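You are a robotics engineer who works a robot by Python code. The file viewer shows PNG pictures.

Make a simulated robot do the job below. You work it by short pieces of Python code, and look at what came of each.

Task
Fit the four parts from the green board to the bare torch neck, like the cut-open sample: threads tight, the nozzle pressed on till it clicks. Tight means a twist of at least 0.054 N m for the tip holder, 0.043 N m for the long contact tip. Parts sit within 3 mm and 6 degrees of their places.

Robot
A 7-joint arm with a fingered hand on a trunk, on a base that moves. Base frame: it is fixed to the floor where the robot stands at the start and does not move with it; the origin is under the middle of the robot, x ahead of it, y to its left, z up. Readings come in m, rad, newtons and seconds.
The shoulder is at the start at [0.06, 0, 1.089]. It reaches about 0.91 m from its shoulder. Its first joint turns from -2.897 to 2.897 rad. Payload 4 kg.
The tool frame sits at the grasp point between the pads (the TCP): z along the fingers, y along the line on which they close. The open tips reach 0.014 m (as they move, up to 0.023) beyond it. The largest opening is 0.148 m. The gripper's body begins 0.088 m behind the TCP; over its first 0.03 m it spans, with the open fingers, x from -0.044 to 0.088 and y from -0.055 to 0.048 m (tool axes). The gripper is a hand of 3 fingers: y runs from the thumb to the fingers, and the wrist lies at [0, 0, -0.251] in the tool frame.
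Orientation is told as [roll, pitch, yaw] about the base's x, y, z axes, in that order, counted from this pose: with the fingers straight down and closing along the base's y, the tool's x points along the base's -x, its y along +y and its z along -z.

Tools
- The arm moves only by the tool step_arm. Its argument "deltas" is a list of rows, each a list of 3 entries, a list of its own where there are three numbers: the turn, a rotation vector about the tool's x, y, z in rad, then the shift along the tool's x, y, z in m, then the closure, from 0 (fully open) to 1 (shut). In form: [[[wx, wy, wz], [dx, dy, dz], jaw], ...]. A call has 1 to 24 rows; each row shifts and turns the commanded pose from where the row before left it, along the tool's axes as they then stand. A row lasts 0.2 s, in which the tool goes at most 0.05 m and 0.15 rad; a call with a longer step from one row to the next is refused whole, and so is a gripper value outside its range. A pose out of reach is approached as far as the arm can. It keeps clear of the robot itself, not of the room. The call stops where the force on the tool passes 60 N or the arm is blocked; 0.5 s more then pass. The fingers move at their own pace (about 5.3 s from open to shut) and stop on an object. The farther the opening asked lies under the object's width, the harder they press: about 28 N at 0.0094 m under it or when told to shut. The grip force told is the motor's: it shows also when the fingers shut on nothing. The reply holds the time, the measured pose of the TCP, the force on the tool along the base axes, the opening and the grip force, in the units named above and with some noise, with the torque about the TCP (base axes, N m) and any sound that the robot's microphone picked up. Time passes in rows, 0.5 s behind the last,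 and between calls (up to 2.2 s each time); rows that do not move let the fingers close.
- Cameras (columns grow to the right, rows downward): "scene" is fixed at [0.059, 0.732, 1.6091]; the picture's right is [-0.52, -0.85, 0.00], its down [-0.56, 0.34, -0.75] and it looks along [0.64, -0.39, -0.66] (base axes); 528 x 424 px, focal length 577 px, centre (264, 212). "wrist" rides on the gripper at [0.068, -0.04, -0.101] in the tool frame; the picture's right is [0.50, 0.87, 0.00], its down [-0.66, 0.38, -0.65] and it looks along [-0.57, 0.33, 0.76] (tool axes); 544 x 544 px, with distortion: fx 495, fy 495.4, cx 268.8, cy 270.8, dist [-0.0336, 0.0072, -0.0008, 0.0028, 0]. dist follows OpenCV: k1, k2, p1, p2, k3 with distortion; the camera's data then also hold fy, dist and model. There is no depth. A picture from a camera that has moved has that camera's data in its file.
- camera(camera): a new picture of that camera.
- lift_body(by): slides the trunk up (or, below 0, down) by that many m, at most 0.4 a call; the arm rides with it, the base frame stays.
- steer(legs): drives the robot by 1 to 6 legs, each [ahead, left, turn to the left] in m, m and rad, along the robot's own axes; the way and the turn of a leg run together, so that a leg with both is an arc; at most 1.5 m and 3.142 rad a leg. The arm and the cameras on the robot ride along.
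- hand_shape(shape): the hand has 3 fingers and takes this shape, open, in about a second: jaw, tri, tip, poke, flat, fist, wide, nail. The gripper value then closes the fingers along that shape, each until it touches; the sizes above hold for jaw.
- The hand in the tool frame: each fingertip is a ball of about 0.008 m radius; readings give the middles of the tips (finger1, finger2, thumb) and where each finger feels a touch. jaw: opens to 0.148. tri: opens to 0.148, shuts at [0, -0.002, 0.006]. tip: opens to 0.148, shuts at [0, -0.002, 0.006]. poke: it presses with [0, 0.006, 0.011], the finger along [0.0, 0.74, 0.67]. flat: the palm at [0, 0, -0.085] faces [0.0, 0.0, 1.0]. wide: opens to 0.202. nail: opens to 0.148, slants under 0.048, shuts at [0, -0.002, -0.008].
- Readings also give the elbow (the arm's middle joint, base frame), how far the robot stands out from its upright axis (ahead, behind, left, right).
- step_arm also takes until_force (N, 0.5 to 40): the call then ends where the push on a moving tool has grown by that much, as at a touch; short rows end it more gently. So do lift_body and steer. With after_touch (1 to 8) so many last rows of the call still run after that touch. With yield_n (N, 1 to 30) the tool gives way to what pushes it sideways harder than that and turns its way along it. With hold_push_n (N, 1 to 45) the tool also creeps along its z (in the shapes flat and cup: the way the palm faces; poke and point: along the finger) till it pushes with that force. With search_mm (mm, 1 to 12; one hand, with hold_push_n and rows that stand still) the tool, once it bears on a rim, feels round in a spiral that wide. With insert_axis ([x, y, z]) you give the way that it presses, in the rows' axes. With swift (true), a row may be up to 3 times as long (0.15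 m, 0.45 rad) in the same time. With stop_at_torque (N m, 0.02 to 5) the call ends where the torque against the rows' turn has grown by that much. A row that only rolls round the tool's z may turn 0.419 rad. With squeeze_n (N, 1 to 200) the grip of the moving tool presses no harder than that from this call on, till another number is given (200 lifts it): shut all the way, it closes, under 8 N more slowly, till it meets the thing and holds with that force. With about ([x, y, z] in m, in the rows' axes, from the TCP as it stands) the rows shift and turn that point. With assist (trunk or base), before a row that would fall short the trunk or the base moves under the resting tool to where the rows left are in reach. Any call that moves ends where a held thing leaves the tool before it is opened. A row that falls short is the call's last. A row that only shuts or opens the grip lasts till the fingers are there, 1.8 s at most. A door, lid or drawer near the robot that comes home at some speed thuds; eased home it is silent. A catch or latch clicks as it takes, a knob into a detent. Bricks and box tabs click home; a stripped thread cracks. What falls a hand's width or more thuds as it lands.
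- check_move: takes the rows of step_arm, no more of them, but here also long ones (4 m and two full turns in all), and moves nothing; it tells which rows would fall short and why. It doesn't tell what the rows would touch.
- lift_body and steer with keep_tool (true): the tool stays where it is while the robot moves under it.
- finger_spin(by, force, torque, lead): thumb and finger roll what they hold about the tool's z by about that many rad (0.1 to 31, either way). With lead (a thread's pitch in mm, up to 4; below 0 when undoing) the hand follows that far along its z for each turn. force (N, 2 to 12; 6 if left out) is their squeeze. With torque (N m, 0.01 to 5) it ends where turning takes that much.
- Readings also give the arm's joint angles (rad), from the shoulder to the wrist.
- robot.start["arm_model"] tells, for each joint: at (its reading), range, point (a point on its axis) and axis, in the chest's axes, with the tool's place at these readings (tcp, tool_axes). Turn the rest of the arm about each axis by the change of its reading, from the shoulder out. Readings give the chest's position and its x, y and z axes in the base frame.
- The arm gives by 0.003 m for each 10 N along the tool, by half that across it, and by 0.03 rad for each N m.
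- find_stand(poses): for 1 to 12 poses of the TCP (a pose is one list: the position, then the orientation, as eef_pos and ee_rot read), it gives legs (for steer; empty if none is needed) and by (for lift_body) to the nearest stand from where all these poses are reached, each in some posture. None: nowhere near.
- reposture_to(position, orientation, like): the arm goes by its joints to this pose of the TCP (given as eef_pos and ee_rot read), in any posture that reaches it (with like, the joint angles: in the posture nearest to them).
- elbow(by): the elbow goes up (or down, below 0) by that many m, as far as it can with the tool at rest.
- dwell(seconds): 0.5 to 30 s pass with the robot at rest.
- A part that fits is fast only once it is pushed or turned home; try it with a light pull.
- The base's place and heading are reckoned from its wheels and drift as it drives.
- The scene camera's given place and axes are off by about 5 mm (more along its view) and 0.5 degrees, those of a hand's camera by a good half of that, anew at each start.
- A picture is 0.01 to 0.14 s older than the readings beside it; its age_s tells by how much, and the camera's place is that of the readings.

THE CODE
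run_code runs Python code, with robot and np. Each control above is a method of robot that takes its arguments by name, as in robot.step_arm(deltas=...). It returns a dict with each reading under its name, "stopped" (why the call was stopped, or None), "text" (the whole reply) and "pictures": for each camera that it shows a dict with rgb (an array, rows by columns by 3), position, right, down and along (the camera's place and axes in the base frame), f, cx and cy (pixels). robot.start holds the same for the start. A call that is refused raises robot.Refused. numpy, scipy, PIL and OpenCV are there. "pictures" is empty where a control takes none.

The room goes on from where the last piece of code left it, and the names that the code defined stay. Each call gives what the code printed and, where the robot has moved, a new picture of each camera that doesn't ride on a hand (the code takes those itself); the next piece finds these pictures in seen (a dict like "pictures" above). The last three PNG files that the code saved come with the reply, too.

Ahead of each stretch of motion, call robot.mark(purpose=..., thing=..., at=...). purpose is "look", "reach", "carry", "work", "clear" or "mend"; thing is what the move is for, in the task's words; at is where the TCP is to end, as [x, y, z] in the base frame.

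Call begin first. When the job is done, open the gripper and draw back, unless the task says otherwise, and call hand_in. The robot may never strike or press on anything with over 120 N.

Request:
begin()

```text
The code runs in /workdir/runs/start0.
time_s: 0.0
eef_pos: [0.4292, 0.1876, 1.1226]
ee_rot: [0.001, -0.002, 0.0]
contact_force: [0.8, -0.3, 0.1]
wrist_torque: [-0.04, 0.0, 0.0]
opening: 0.1481
grasp_force: 0.1
shape: jaw
fingertips: [[0.0705, 0.0412, 0.0056], [-0.0711, 0.0412, 0.0063], [-0.0001, -0.0822, 0.0053]]
joint angles: [-0.691, 0.168, -0.253, 1.648, 0.044, 1.332, -1.14]
elbow: [0.1371, 0.0526, 1.4139]
trunk travel left (down, up): [-0.524, 0.066]
robot x, y, heading: [0.0016, 0.0006, -0.002]
stands out: [0.511, 0.285, 0.338, 0.261]
chest position: [-0.0002, 0.0005, 1.0885]
chest axes: [[1.0, 0.0, 0.0], [0.0, 1.0, -0.0001], [0.0, 0.0001, 1.0]]
at 0 s; pictures: scene
```

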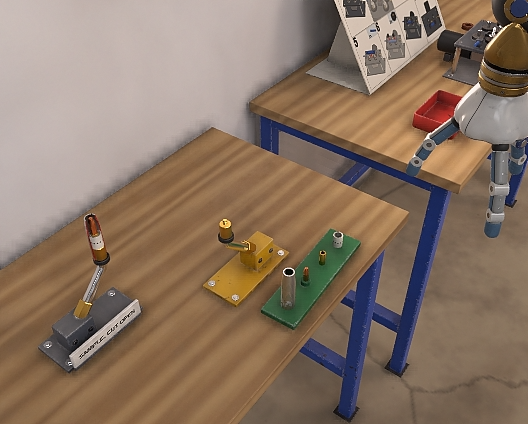

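```python
import numpy as np, cv2
from PIL import Image
s=robot.start
for k,v in s.items():
    if k not in('pictures','text'): print(k,v)
for k,p in s['pictures'].items():
    print(k,{a:b for a,b in p.items() if a!='rgb'})
r=robot.camera(camera='wrist'); pw=r['pictures']['wrist']
print({a:b for a,b in pw.items() if a!='rgb'})
Image.fromarray(pw['rgb']).save('w0.png')
r=robot.camera(camera='scene'); ps=r['pictures']['scene']
im=Image.fromarray(ps['rgb'])
im.crop((180,190,380,350)).resize((1200,960),Image.BICUBIC).save('s1.png')
im.crop((20,190,180,390)).resize((960,1200),Image.BICUBIC).save('s2.png')
```

```text
stopped None
time_s 0.0
eef_pos [0.4292, 0.1876, 1.1226]
ee_rot [0.001, -0.002, 0.0]
contact_force [0.8, -0.3, 0.1]
wrist_torque [-0.04, 0.0, 0.0]
opening 0.1481
grasp_force 0.1
shape jaw
fingertips [[0.0705, 0.0412, 0.0056], [-0.0711, 0.0412, 0.0063], [-0.0001, -0.0822, 0.0053]]
joint angles [-0.691, 0.168, -0.253, 1.648, 0.044, 1.332, -1.14]
elbow [0.1371, 0.0526, 1.4139]
trunk travel left (down, up) [-0.524, 0.066]
robot x, y, heading [0.0016, 0.0006, -0.002]
stands out [0.511, 0.285, 0.338, 0.261]
chest position [-0.0002, 0.0005, 1.0885]
chest axes [[1.0, 0.0, 0.0], [0.0, 1.0, -0.0001], [0.0, 0.0001, 1.0]]
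arm_model {'at': [-0.6915, 0.16808, -0.25342, 1.64777, 0.04328, 1.33116, -1.1397], 'range': [[-2.86234, 2.86234], [-1.46608, 2.05949], [-2.56563, 2.56563], [0.03491, 2.56563], [-2.86234, 2.86234], [-2.00713, 2.00713], [-3.00197, 3.00197]], 'point': [[0.06, -0.0001, -0.1617], [0.06, -0.0001, 0.0002], [0.073, 0.0106, 0.0998], [0.136, 0.0509, 0.3262], [0.2345, 0.098, 0.337], [0.4286, 0.1873, 0.2849], [0.4286, 0.1873, 0.2149]], 'axis': [[0.0, 0.0001, -1.0], [-0.6377, 0.7703, 0.0001], [0.1288, 0.1066, 0.9859], [-0.4269, 0.9033, -0.0419], [0.8825, 0.4061, -0.2372], [-0.418, 0.9085, 0.0001], [0.0, 0.0002, -1.0]], 'slides': [False, False, False, False, False, False, False], 'tcp': [0.4286, 0.1873, 0.0342], 'tool_axes': [[-1.0, -0.0001, 0.0], [-0.0001, 1.0, 0.0002], [0.0, 0.0002, -1.0]]}
scene {'position': array([0.059 , 0.732 , 1.6091]), 'right': array([-0.5204, -0.8539,  0.    ]), 'down': array([-0.5627,  0.343 , -0.7521]), 'along': array([ 0.6422, -0.3914, -0.659 ]), 'f': 576.8, 'cx': 264.0, 'cy': 212.0, 'age_s': 0.032}
wrist {'position': array([0.3597, 0.1463, 1.2235]), 'right': array([-5.003e-01,  8.659e-01,  2.000e-04]), 'down': array([0.6555, 0.3786, 0.6535]), 'along': array([ 0.5658,  0.327 , -0.757 ]), 'f': 495.0, 'cx': 268.8, 'cy': 270.8, 'fy': 495.4, 'dist': array([-0.0336,  0.0072, -0.0008,  0.0028,  0.    ]), 'model': 'radial', 'age_s': 0.023}
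{'position': array([0.3597, 0.1463, 1.2235]), 'right': array([-5.003e-01,  8.659e-01,  2.000e-04]), 'down': array([0.6555, 0.3786, 0.6535]), 'along': array([ 0.5658,  0.327 , -0.757 ]), 'f': 495.0, 'cx': 268.8, 'cy': 270.8, 'fy': 495.4, 'dist': array([-0.0336,  0.0072, -0.0008,  0.0028,  0.    ]), 'model': 'radial', 'age_s': 0.023}
at 0 s; pictures: w0.png, s1.png, s2.png
```

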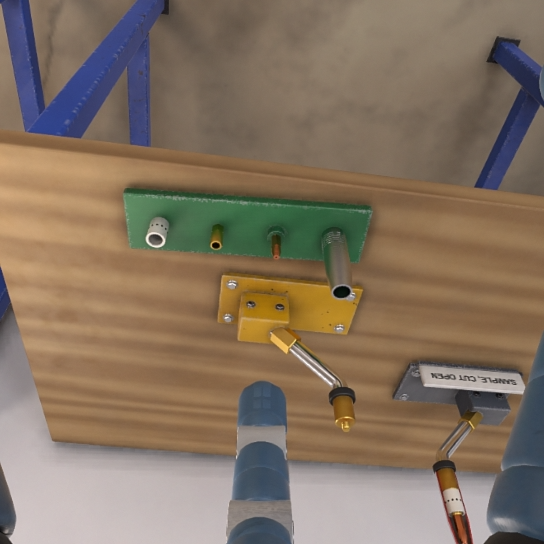

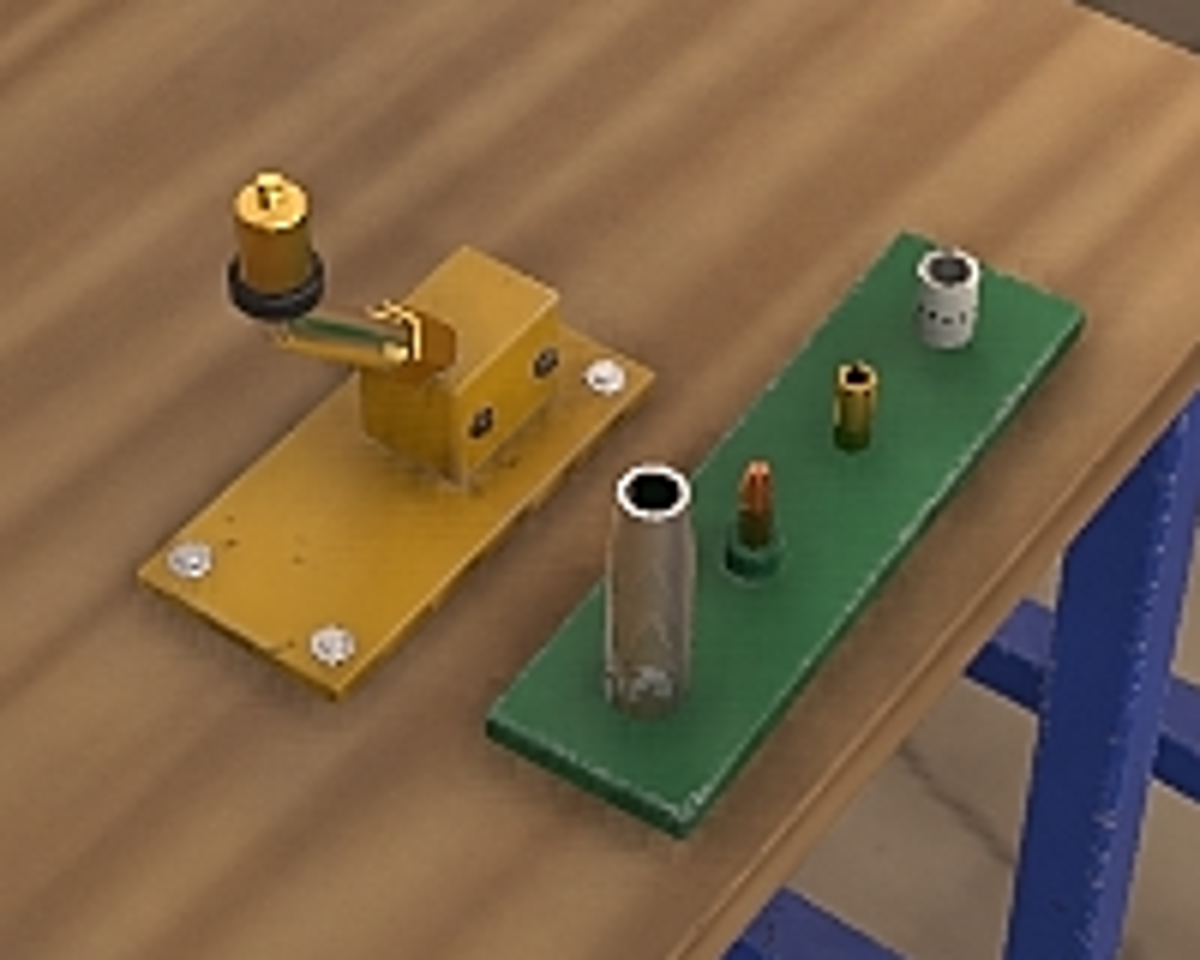

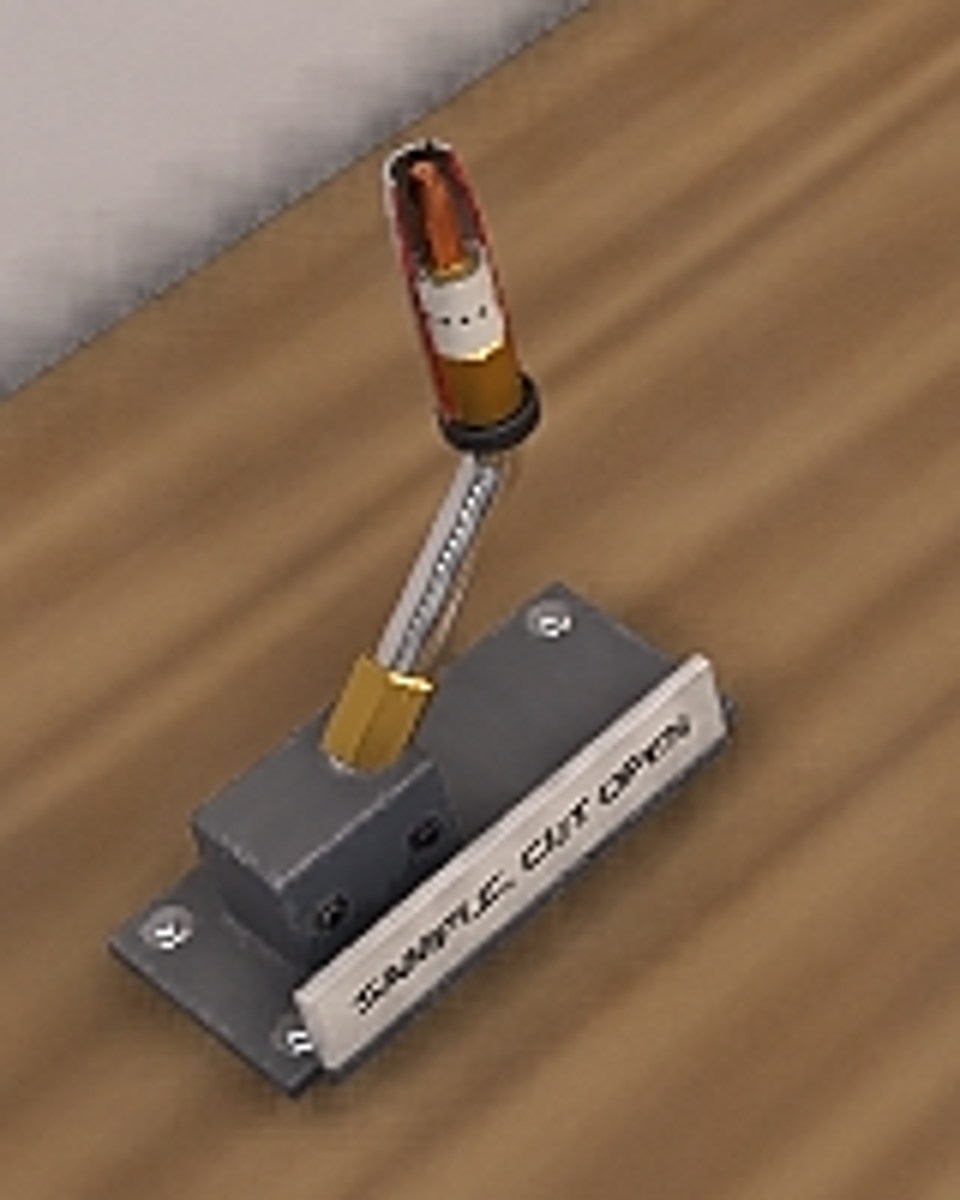

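```python
from scipy.spatial.transform import Rotation as Rot
from PIL import ImageDraw
def grab(cam,n=6):
    ps=[robot.camera(camera=cam)['pictures'][cam] for i in range(n)]
    p=dict(ps[0]); p['rgb']=np.mean([q['rgb'].astype(float) for q in ps],0)
    for k in('position','right','down','along'): p[k]=np.mean([q[k] for q in ps],0)
    return p
def crop(p,box,sc,name,grid=10,marks=None,gam=1.0):
    x0,y0,x1,y1=box
    a=np.clip(p['rgb'],0,255).astype(np.float32)
    a=(255*(a/255)**gam).astype(np.uint8)
    im=Image.fromarray(a).crop(box).resize(((x1-x0)*sc,(y1-y0)*sc),Image.BICUBIC)
    d=ImageDraw.Draw(im)
    # coordinate convention: pixel index i has centre at i
    if grid:
        for x in range((x0//grid+1)*grid,x1,grid):
            X=(x-x0+.5)*sc; d.line([X,0,X,8],fill=(0,255,255)); d.text((X+2,8),str(x),fill=(0,255,255))
        for y in range((y0//grid+1)*grid,y1,grid):
            Y=(y-y0+.5)*sc; d.line([0,Y,8,Y],fill=(0,255,255)); d.text((10,Y-5),str(y),fill=(0,255,255))
    if marks is not None:
        for u,v in marks:
            X=(u-x0+.5)*sc;Y=(v-y0+.5)*sc; d.ellipse([X-1,Y-1,X+1,Y+1],fill=(255,0,255))
    if name: im.save(name)
    return im
def KD(p):
    return np.array([[p['f'],0,p['cx']],[0,p.get('fy',p['f']),p['cy']],[0,0,1.]]),np.array(p.get('dist',np.zeros(5)),float)
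def Rc(p):
    M=np.array([p['right'],p['down'],p['along']]).T
    U,S,V=np.linalg.svd(M); return U@V
def ray(p,u,v):
    K,D=KD(p); n=cv2.undistortPoints(np.array([[[u,v]]],float),K,D)[0,0]
    d=Rc(p)@np.array([n[0],n[1],1]); return np.array(p['position'],float),d/np.linalg.norm(d)
def proj(p,X):
    K,D=KD(p); X=np.atleast_2d(X); c=(X-p['position'])@Rc(p)
    return cv2.projectPoints(c,np.zeros(3),np.zeros(3),K,D)[0][:,0]
def tri(obs):
    A=np.zeros((3,3));b=np.zeros(3);rs=[ray(*o) for o in obs]
    for o,d in rs:
        M=np.eye(3)-np.outer(d,d);A+=M;b+=M@o
    X=np.linalg.solve(A,b)
    return X,[np.linalg.norm(np.cross(X-o,d)) for o,d in rs]
def onz(p,u,v,z):
    o,d=ray(p,u,v);return o+d*(z-o[2])/d[2]
np.set_printoptions(precision=4,suppress=True)
S0=grab('scene',12);W0=grab('wrist',12)
crop(W0,(110,175,250,275),9,'a.png');crop(W0,(250,195,390,315),9,'b.png');crop(W0,(205,265,375,440),7,'c.png')
print(robot.camera(camera='wrist')['text'])
```

```text
taken
at 0 s; pictures: a.png, b.png, c.png
```

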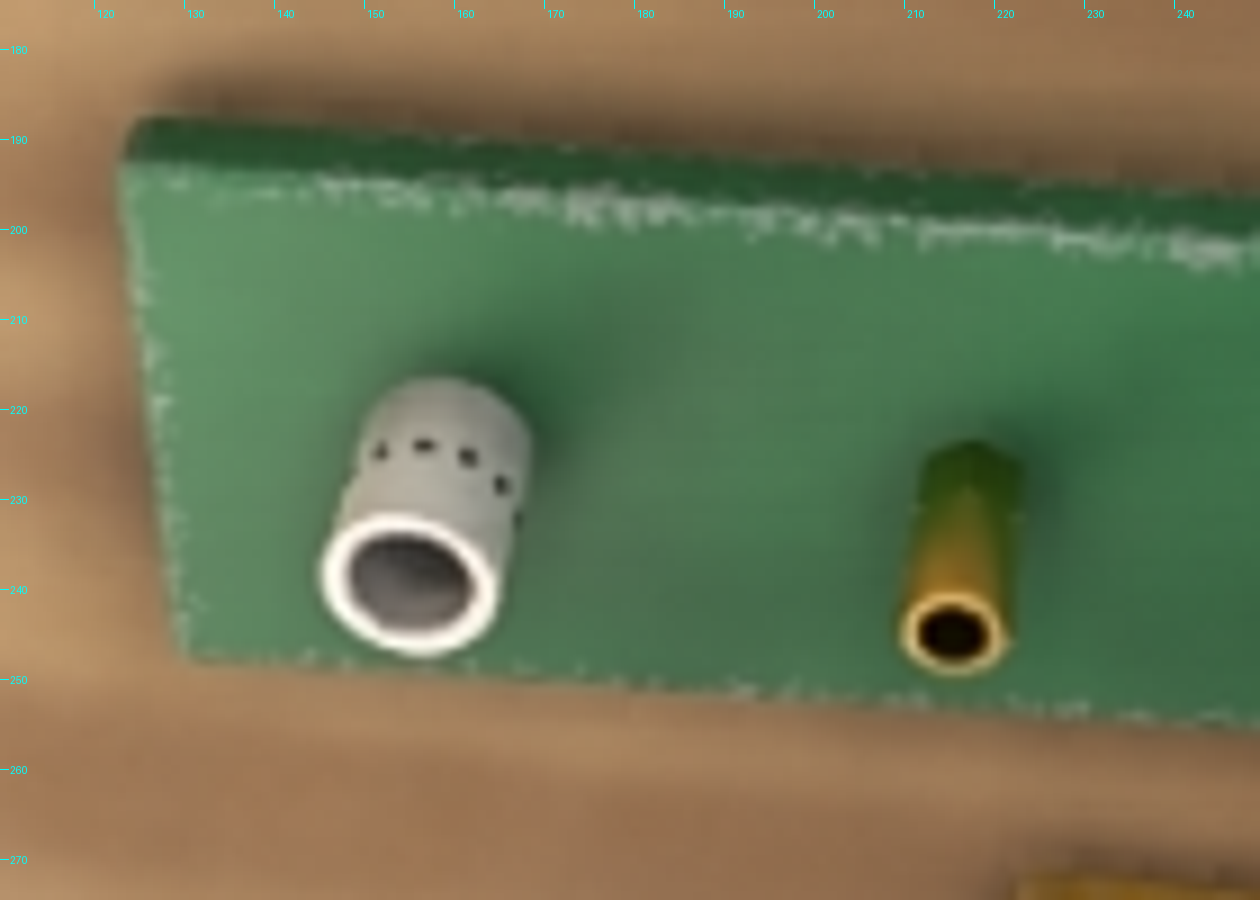

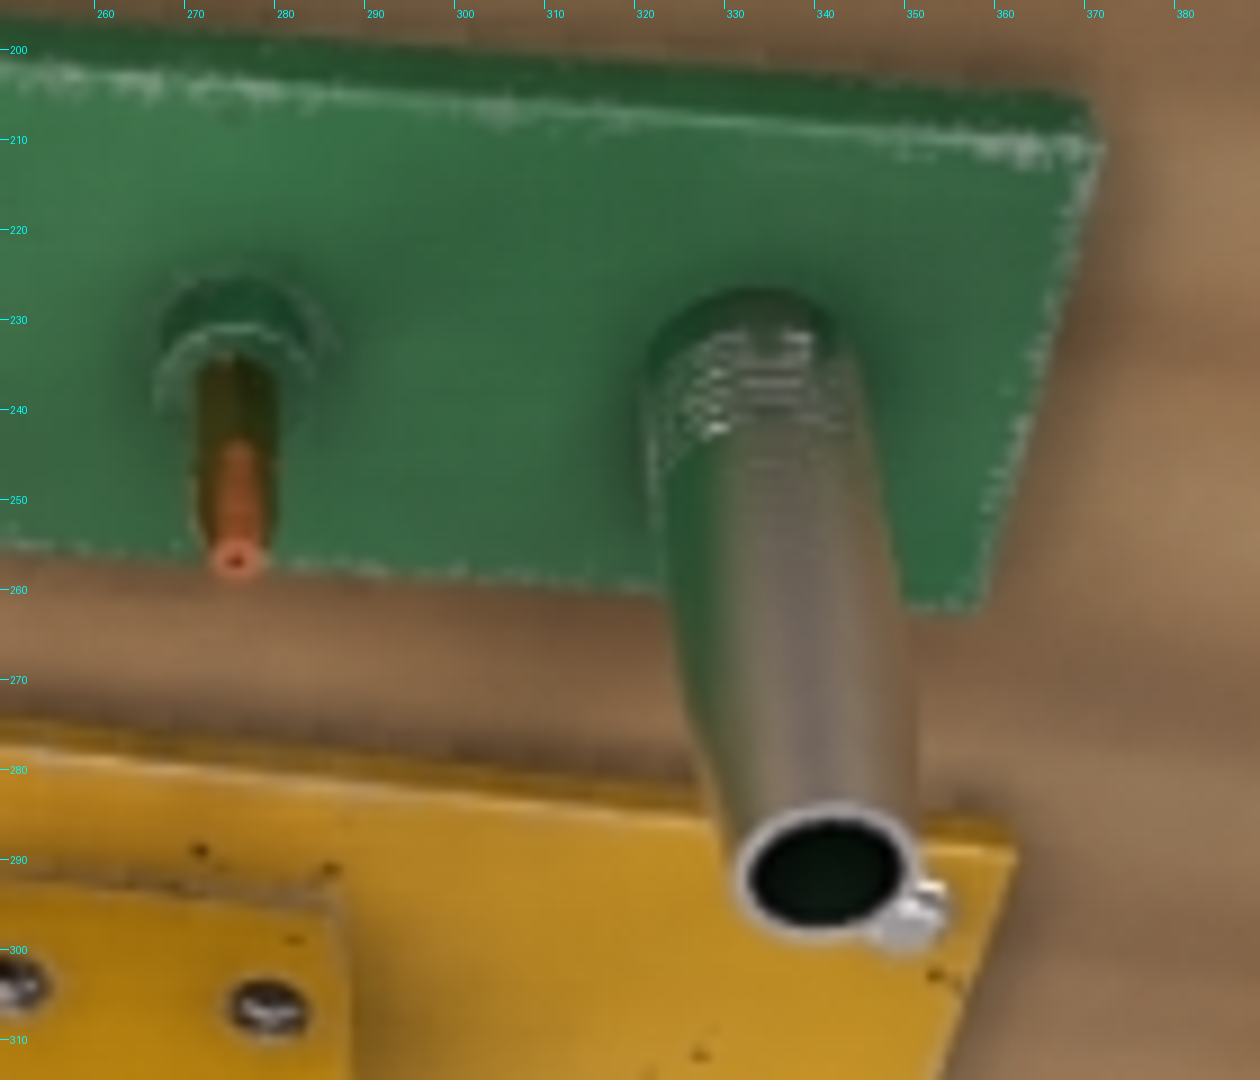

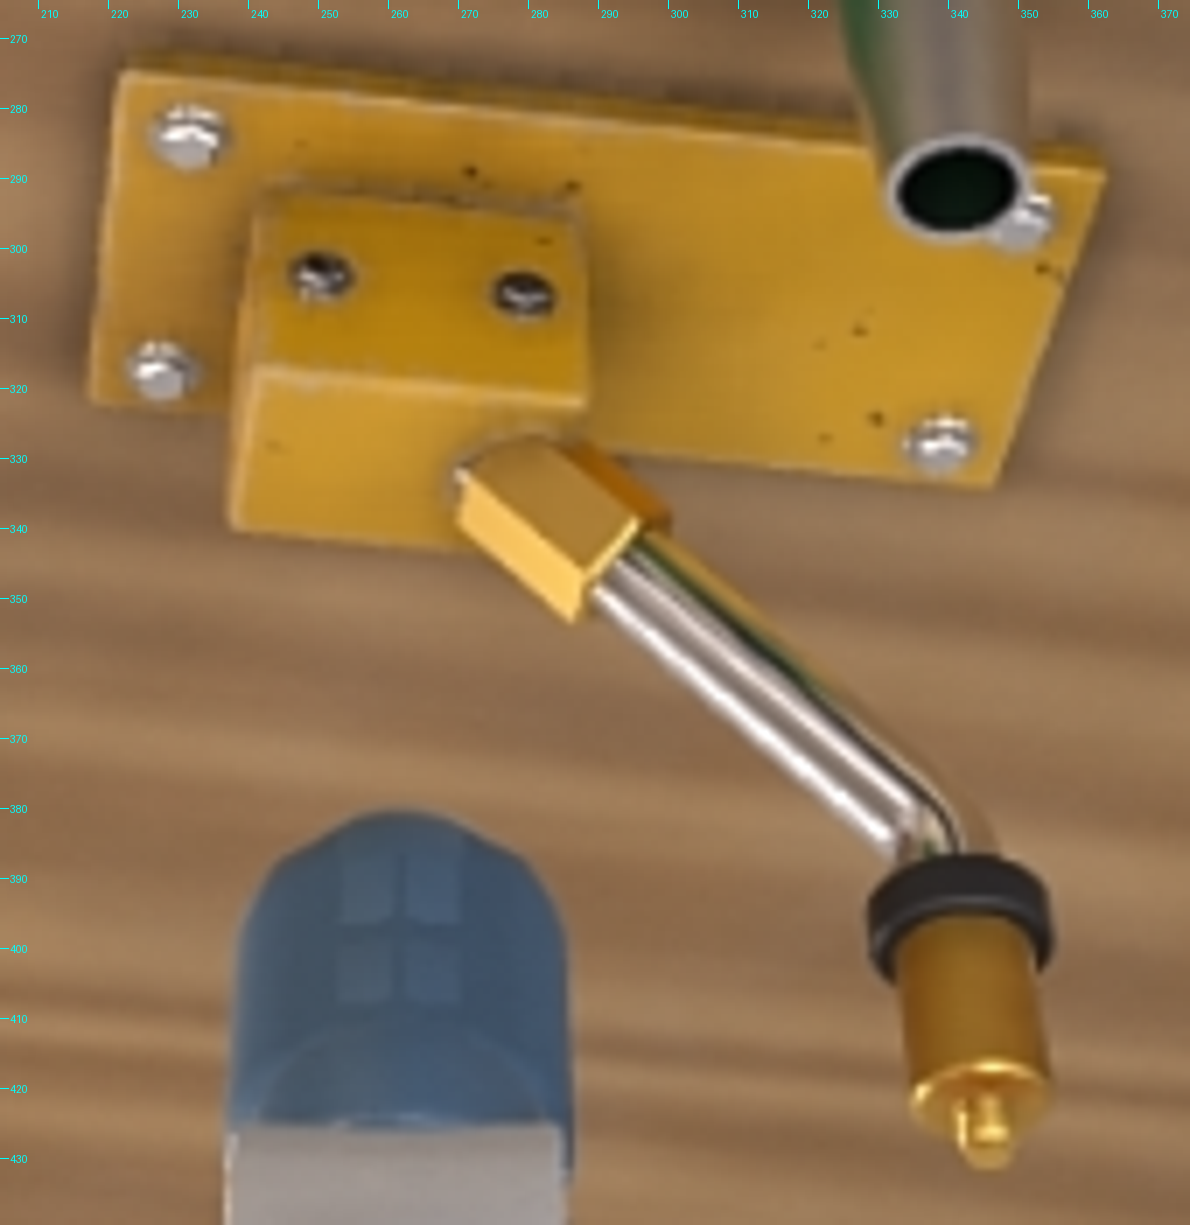

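```python
crop(S0,(255,220,370,335),10,'a.png');crop(S0,(195,210,300,315),11,'b.png')
i1=crop(W0,(415,440,495,544),9,None);i2=crop(S0,(70,205,125,283),12,None)
im=Image.new('RGB',(i1.width+i2.width,i1.height));im.paste(i1,(0,0));im.paste(i2,(i1.width,0));im.save('c.png')
```

```text
at 0 s; pictures: a.png, b.png, c.png
```

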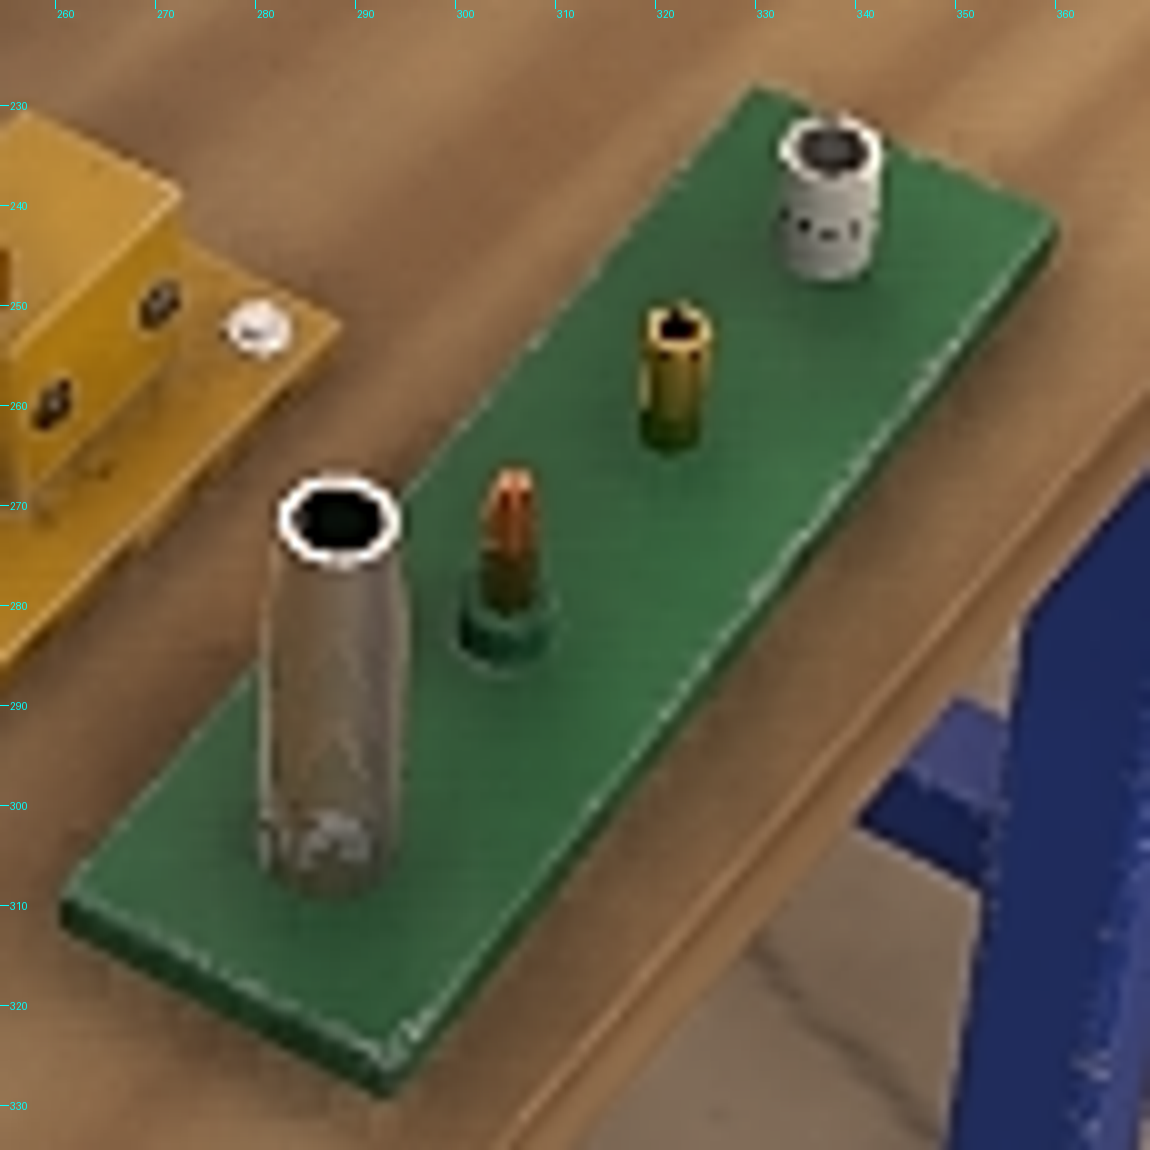

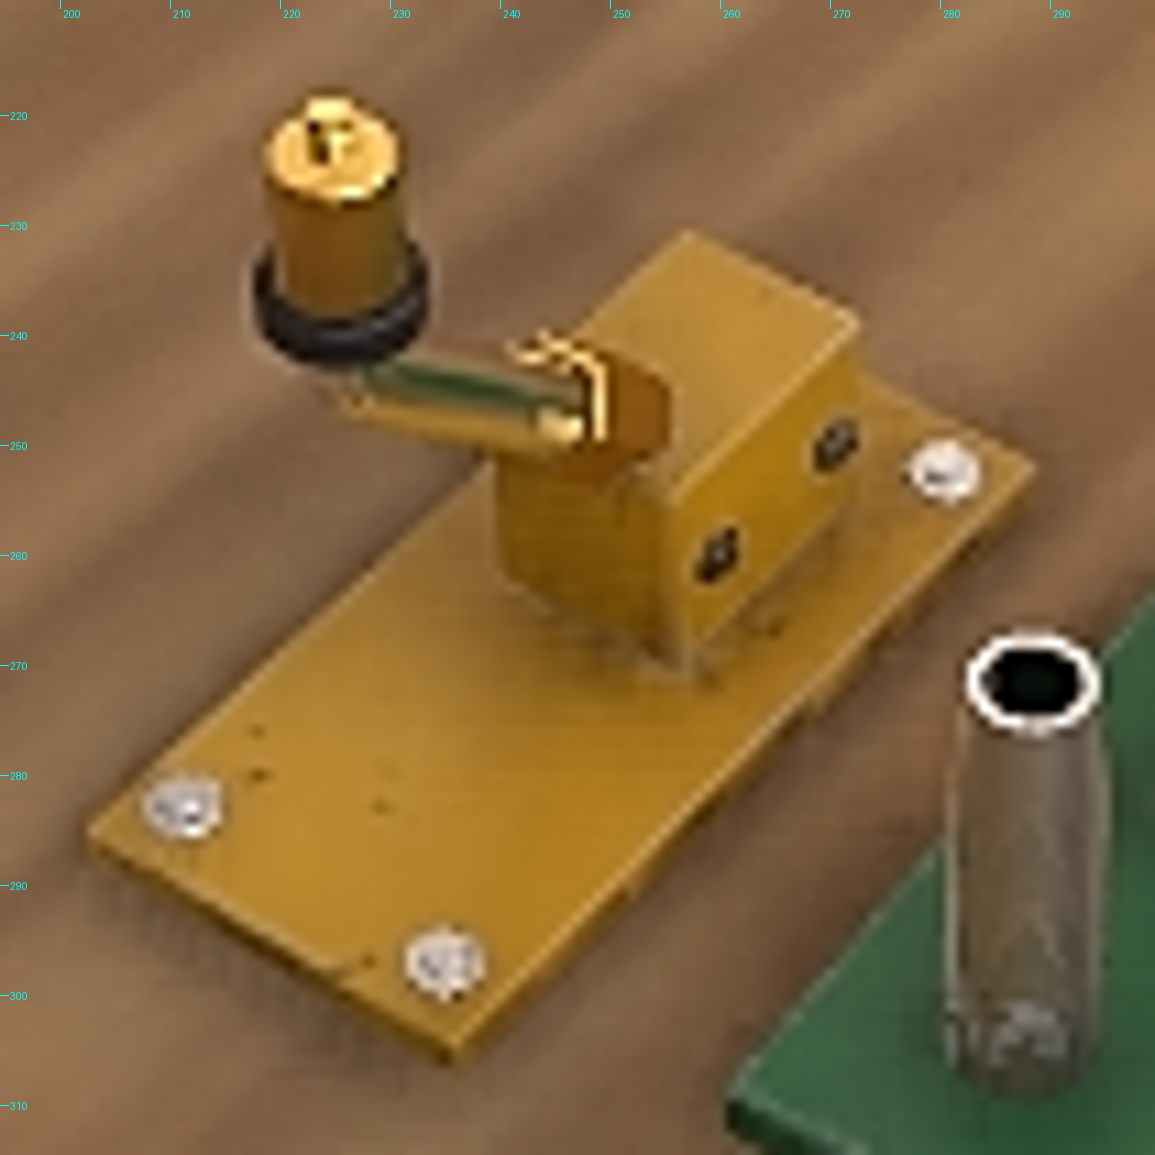

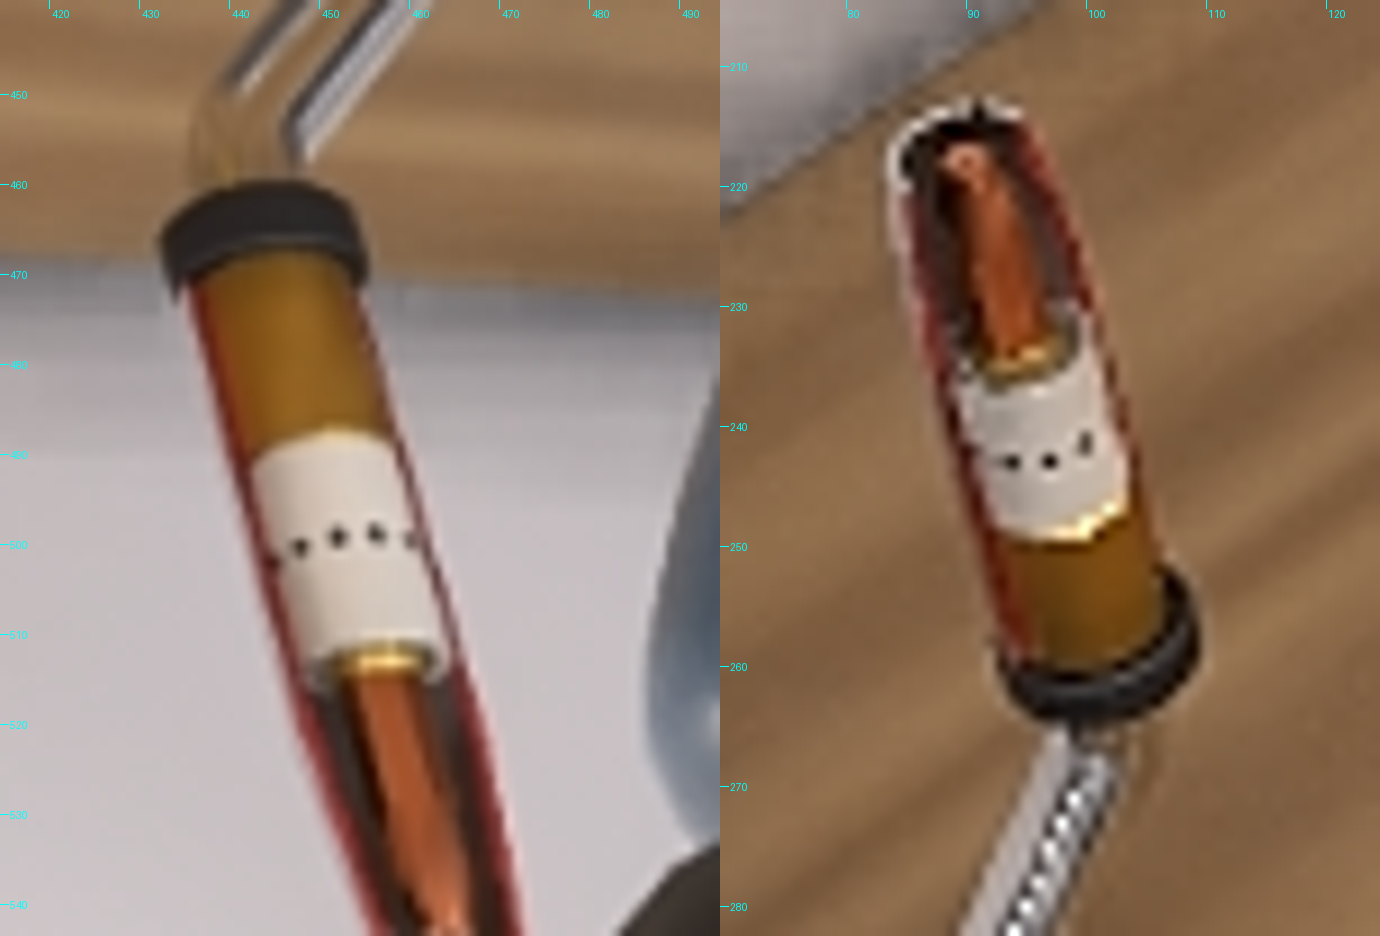

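```python
def cp(box,sc): return lambda X,Y:(box[0]+X/sc-.5,box[1]+Y/sc-.5)
wa=cp((110,175),9);wb=cp((250,195),9);wc=cp((205,265),7);sa=cp((255,220),10);sb=cp((195,210),11)
pts={
'dif_top':(wa(410,584),sa(831,150)),
'hol_top':(wa(953,633),sa(679,327)),
'tip_top':(wb(237,560),sa(514,480)),
'noz_top':(wb(826,872),sa(340,520)),
'g1':(wa(120,163),sa(1059,222)),
'g2':(wa(178,660),sa(757,85)),
'g3':(wb(1104,147),sa(390,1072)),
'g4':(wb(980,612),sa(60,897)),
'y1':(wc(121,72),sb(1038,464)),
'y2':(wc(1106,175),sb(455,1050)),
'y3':(wc(994,488),sb(86,830)),
'sc1':(wc(189,137),sb(945,470)),
'sc3':(wc(940,443),sb(184,806)),
'b1':(wc(321,275),sb(836,446)),
'b2':(wc(523,294),sb(717,555)),
'k1':(wc(254,371),sb(859,320)),
'k2':(wc(586,404),sb(670,497)),
'k3':(wc(230,528),sb(689,231)),
'stud_top':(wc(988,1146),sb(329,110)),
'seat_top':(wc(981,1104),sb(333,152)),
}
P0={}
for k,(w,s_) in pts.items():
    X,e=tri([(W0,*w),(S0,*s_)]);P0[k]=X;print(k,X,np.round(e,4))
```

```text
dif_top [0.6661 0.1952 0.8477] [0.0043 0.0043]
hol_top [0.642  0.2482 0.8487] [0.0041 0.0041]
tip_top [0.6184 0.3019 0.8589] [0.004 0.004]
noz_top [0.5947 0.3558 0.9005] [0.004 0.004]
g1 [0.648  0.1512 0.8227] [0.0033 0.0033]
g2 [0.7093 0.179  0.823 ] [0.004 0.004]
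g3 [0.5491 0.3725 0.8164] [0.0032 0.0032]
g4 [0.6103 0.4011 0.8161] [0.0036 0.0036]
y1 [0.7018 0.2818 0.8152] [0.0048 0.0048]
y2 [0.6432 0.4319 0.8122] [0.0041 0.0041]
y3 [0.7156 0.4616 0.8115] [0.0048 0.0048]
sc1 [0.7082 0.2971 0.8162] [0.0049 0.0049]
sc3 [0.7103 0.4458 0.8127] [0.0052 0.0052]
b1 [0.7065 0.3211 0.8364] [0.0045 0.0045]
b2 [0.6952 0.3514 0.8356] [0.0048 0.0048]
k1 [0.7124 0.313  0.8568] [0.0049 0.0049]
k2 [0.6937 0.3614 0.8561] [0.0048 0.0048]
k3 [0.7465 0.3265 0.8568] [0.0049 0.0049]
stud_top [0.6927 0.4205 0.9689] [0.0059 0.0059]
seat_top [0.6924 0.4205 0.9617] [0.0051 0.0051]
at 0 s; pictures: none, as the robot has not moved
```

```python
for uv in [(409,211),(330,308),(236,423),(213,128),(460,186),(250,103),(527,104)]:
    print('scene',uv,onz(S0,*uv,0.81))
for uv in [(0,131),(270,163),(540,196),(52,440)]:
    print('wrist',uv,onz(W0,*uv,0.81))
for uv in [(345,413),(397,368),(513,203)]:
    print('foot',uv,onz(S0,*uv,0.0))
poses=[[0.642,0.248,0.845,0,0,0],[0.666,0.195,0.845,0,0,0],[0.595,0.356,0.88,0,0,0],[0.693,0.42,0.98,0,0,0],[0.693,0.42,1.12,0,0,0]]
try:
    r=robot.find_stand(poses=poses);print(r['text'])
except Exception as e: print(e)
print([m for m in dir(robot) if not m.startswith('_')])
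r=robot.camera(camera='wrist');print({k:v for k,v in r.items() if k!='pictures'})
```

```text
scene (409, 211) [ 0.6815 -0.0051  0.81  ]
scene (330, 308) [0.5573 0.2918 0.81  ]
scene (236, 423) [0.4539 0.54   0.81  ]
scene (213, 128) [1.1791 0.1999 0.81  ]
scene (460, 186) [ 0.6863 -0.159   0.81  ]
scene (250, 103) [1.2358 0.0587 0.81  ]
scene (527, 104) [ 0.8459 -0.571   0.81  ]
wrist (0, 131) [0.6464 0.0327 0.81  ]
wrist (270, 163) [0.5537 0.2597 0.81  ]
wrist (540, 196) [0.4518 0.5069 0.81  ]
wrist (52, 440) [1.1506 0.2033 0.81  ]
foot (345, 413) [0.7107 0.0476 0.    ]
foot (397, 368) [ 0.7494 -0.1926  0.    ]
foot (513, 203) [ 1.1189 -1.1707  0.    ]
legs: [[0.225, 0.225, 0.0]]
by: 0.0
['Refused', 'start']
{'stopped': None, 'text': 'taken', 'taken': ''}
at 0 s; pictures: scene
```

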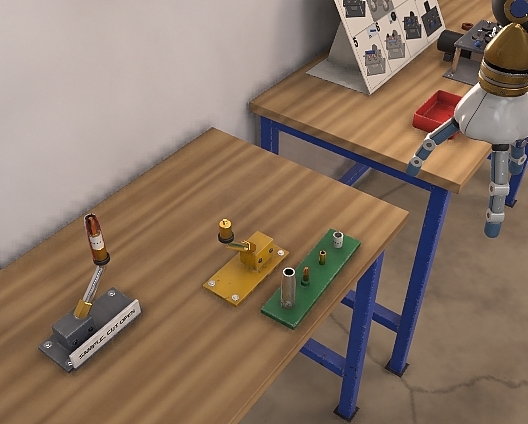

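```python
def show(r):
    print(r['text'])
robot.mark(purpose='reach',thing='tip holder',at=[0.639,0.337,1.123])
r=robot.steer(legs=[[0.21,0.15,0.0]]);show(r)
r=robot.hand_shape(shape='tip');show(r)
W1=grab('wrist',10);S1=grab('scene',6)
print({a:b for a,b in W1.items() if a!='rgb'})
crop(W1,(0,0,544,544),2,'a.png',grid=50)
```

```text
time_s: 2.2
eef_pos: [0.639, 0.3365, 1.1221]
ee_rot: [0.001, -0.002, 0.002]
contact_force: [-0.4, 0.4, 0.7]
wrist_torque: [0.02, -0.01, -0.01]
opening: 0.1481
grasp_force: 0.0
shape: jaw
fingertips: [[0.0705, 0.0412, 0.0056], [-0.0711, 0.0412, 0.0063], [-0.0001, -0.0822, 0.0053]]
joint angles: [-0.691, 0.168, -0.253, 1.648, 0.044, 1.332, -1.14]
elbow: [0.3476, 0.1991, 1.4158]
trunk travel left (down, up): [-0.524, 0.066]
robot x, y, heading: [0.21, 0.1526, 0.004]
stands out: [0.511, 0.333, 0.337, 0.306]
chest position: [0.2117, 0.1493, 1.0887]
chest axes: [[1.0, 0.0012, 0.0003], [-0.0012, 1.0, 0.0], [-0.0003, 0.0, 1.0]]
time_s: 3.1
eef_pos: [0.639, 0.3364, 1.1219]
ee_rot: [0.001, -0.002, 0.002]
contact_force: [0.7, -0.3, 0.2]
wrist_torque: [-0.01, -0.02, -0.01]
opening: 0.1481
grasp_force: 0.1
shape: tip
fingertips: [[0.0705, 0.0412, 0.0056], [-0.0711, 0.0412, 0.0063], [-0.0001, -0.0822, 0.0053]]
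joint angles: [-0.691, 0.168, -0.253, 1.648, 0.044, 1.332, -1.14]
elbow: [0.3476, 0.1991, 1.4158]
trunk travel left (down, up): [-0.524, 0.066]
robot x, y, heading: [0.2097, 0.1524, 0.004]
stands out: [0.511, 0.334, 0.338, 0.306]
chest position: [0.2117, 0.1492, 1.0887]
chest axes: [[1.0, 0.0012, 0.0], [-0.0012, 1.0, -0.0001], [0.0, 0.0001, 1.0]]
{'position': array([0.5717, 0.2961, 1.2248]), 'right': array([-0.502 ,  0.8649,  0.0007]), 'down': array([0.6541, 0.3791, 0.6545]), 'along': array([ 0.5657,  0.329 , -0.7561]), 'f': 495.0, 'cx': 268.8, 'cy': 270.8, 'fy': 495.4, 'dist': array([-0.0336,  0.0072, -0.0008,  0.0028,  0.    ]), 'model': 'radial', 'age_s': 0.05}
at 3 s; pictures: scene, a.png
```

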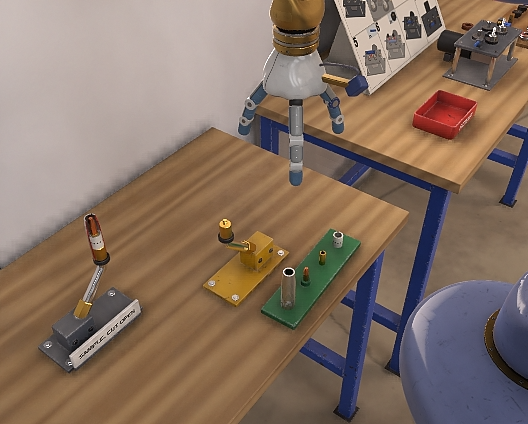

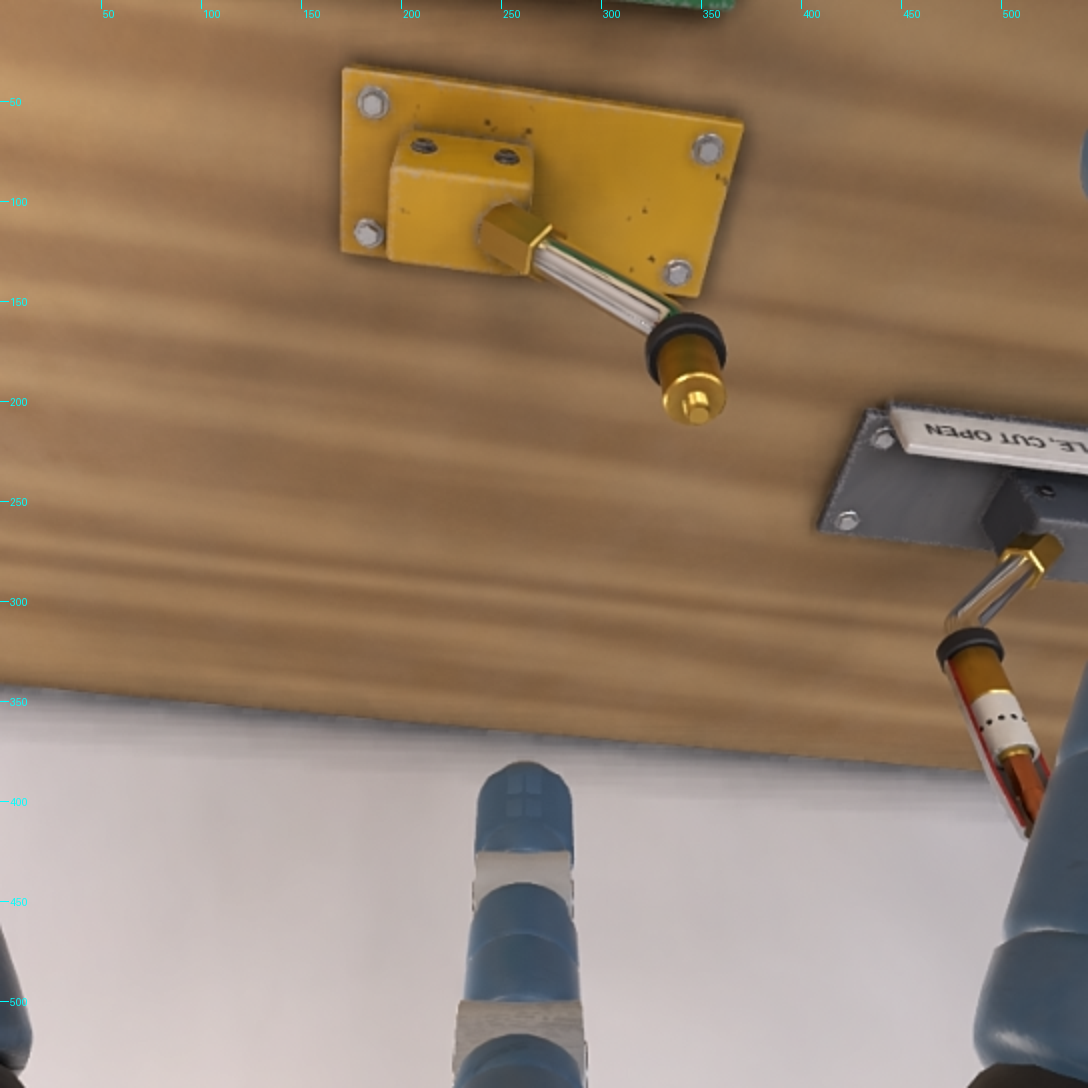

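```python
for i in range(4):
    p=robot.camera(camera='wrist')['pictures']['wrist'];print(p['position'],p['right'],p['along'],p['age_s'])
crop(W1,(160,20,385,225),6,'a.png');crop(W1,(455,300,544,430),9,'b.png');crop(S1,(225,0,385,200),6,'c.png')
```

```text
[0.5717 0.2961 1.2248] [-0.502   0.8649  0.0007] [ 0.5657  0.329  -0.7561] 0.05
[0.5717 0.2961 1.2248] [-0.502   0.8649  0.0007] [ 0.5657  0.329  -0.7561] 0.05
[0.5717 0.2961 1.2248] [-0.502   0.8649  0.0007] [ 0.5657  0.329  -0.7561] 0.05
[0.5717 0.2961 1.2248] [-0.502   0.8649  0.0007] [ 0.5657  0.329  -0.7561] 0.05
at 3 s; pictures: a.png, b.png, c.png
```

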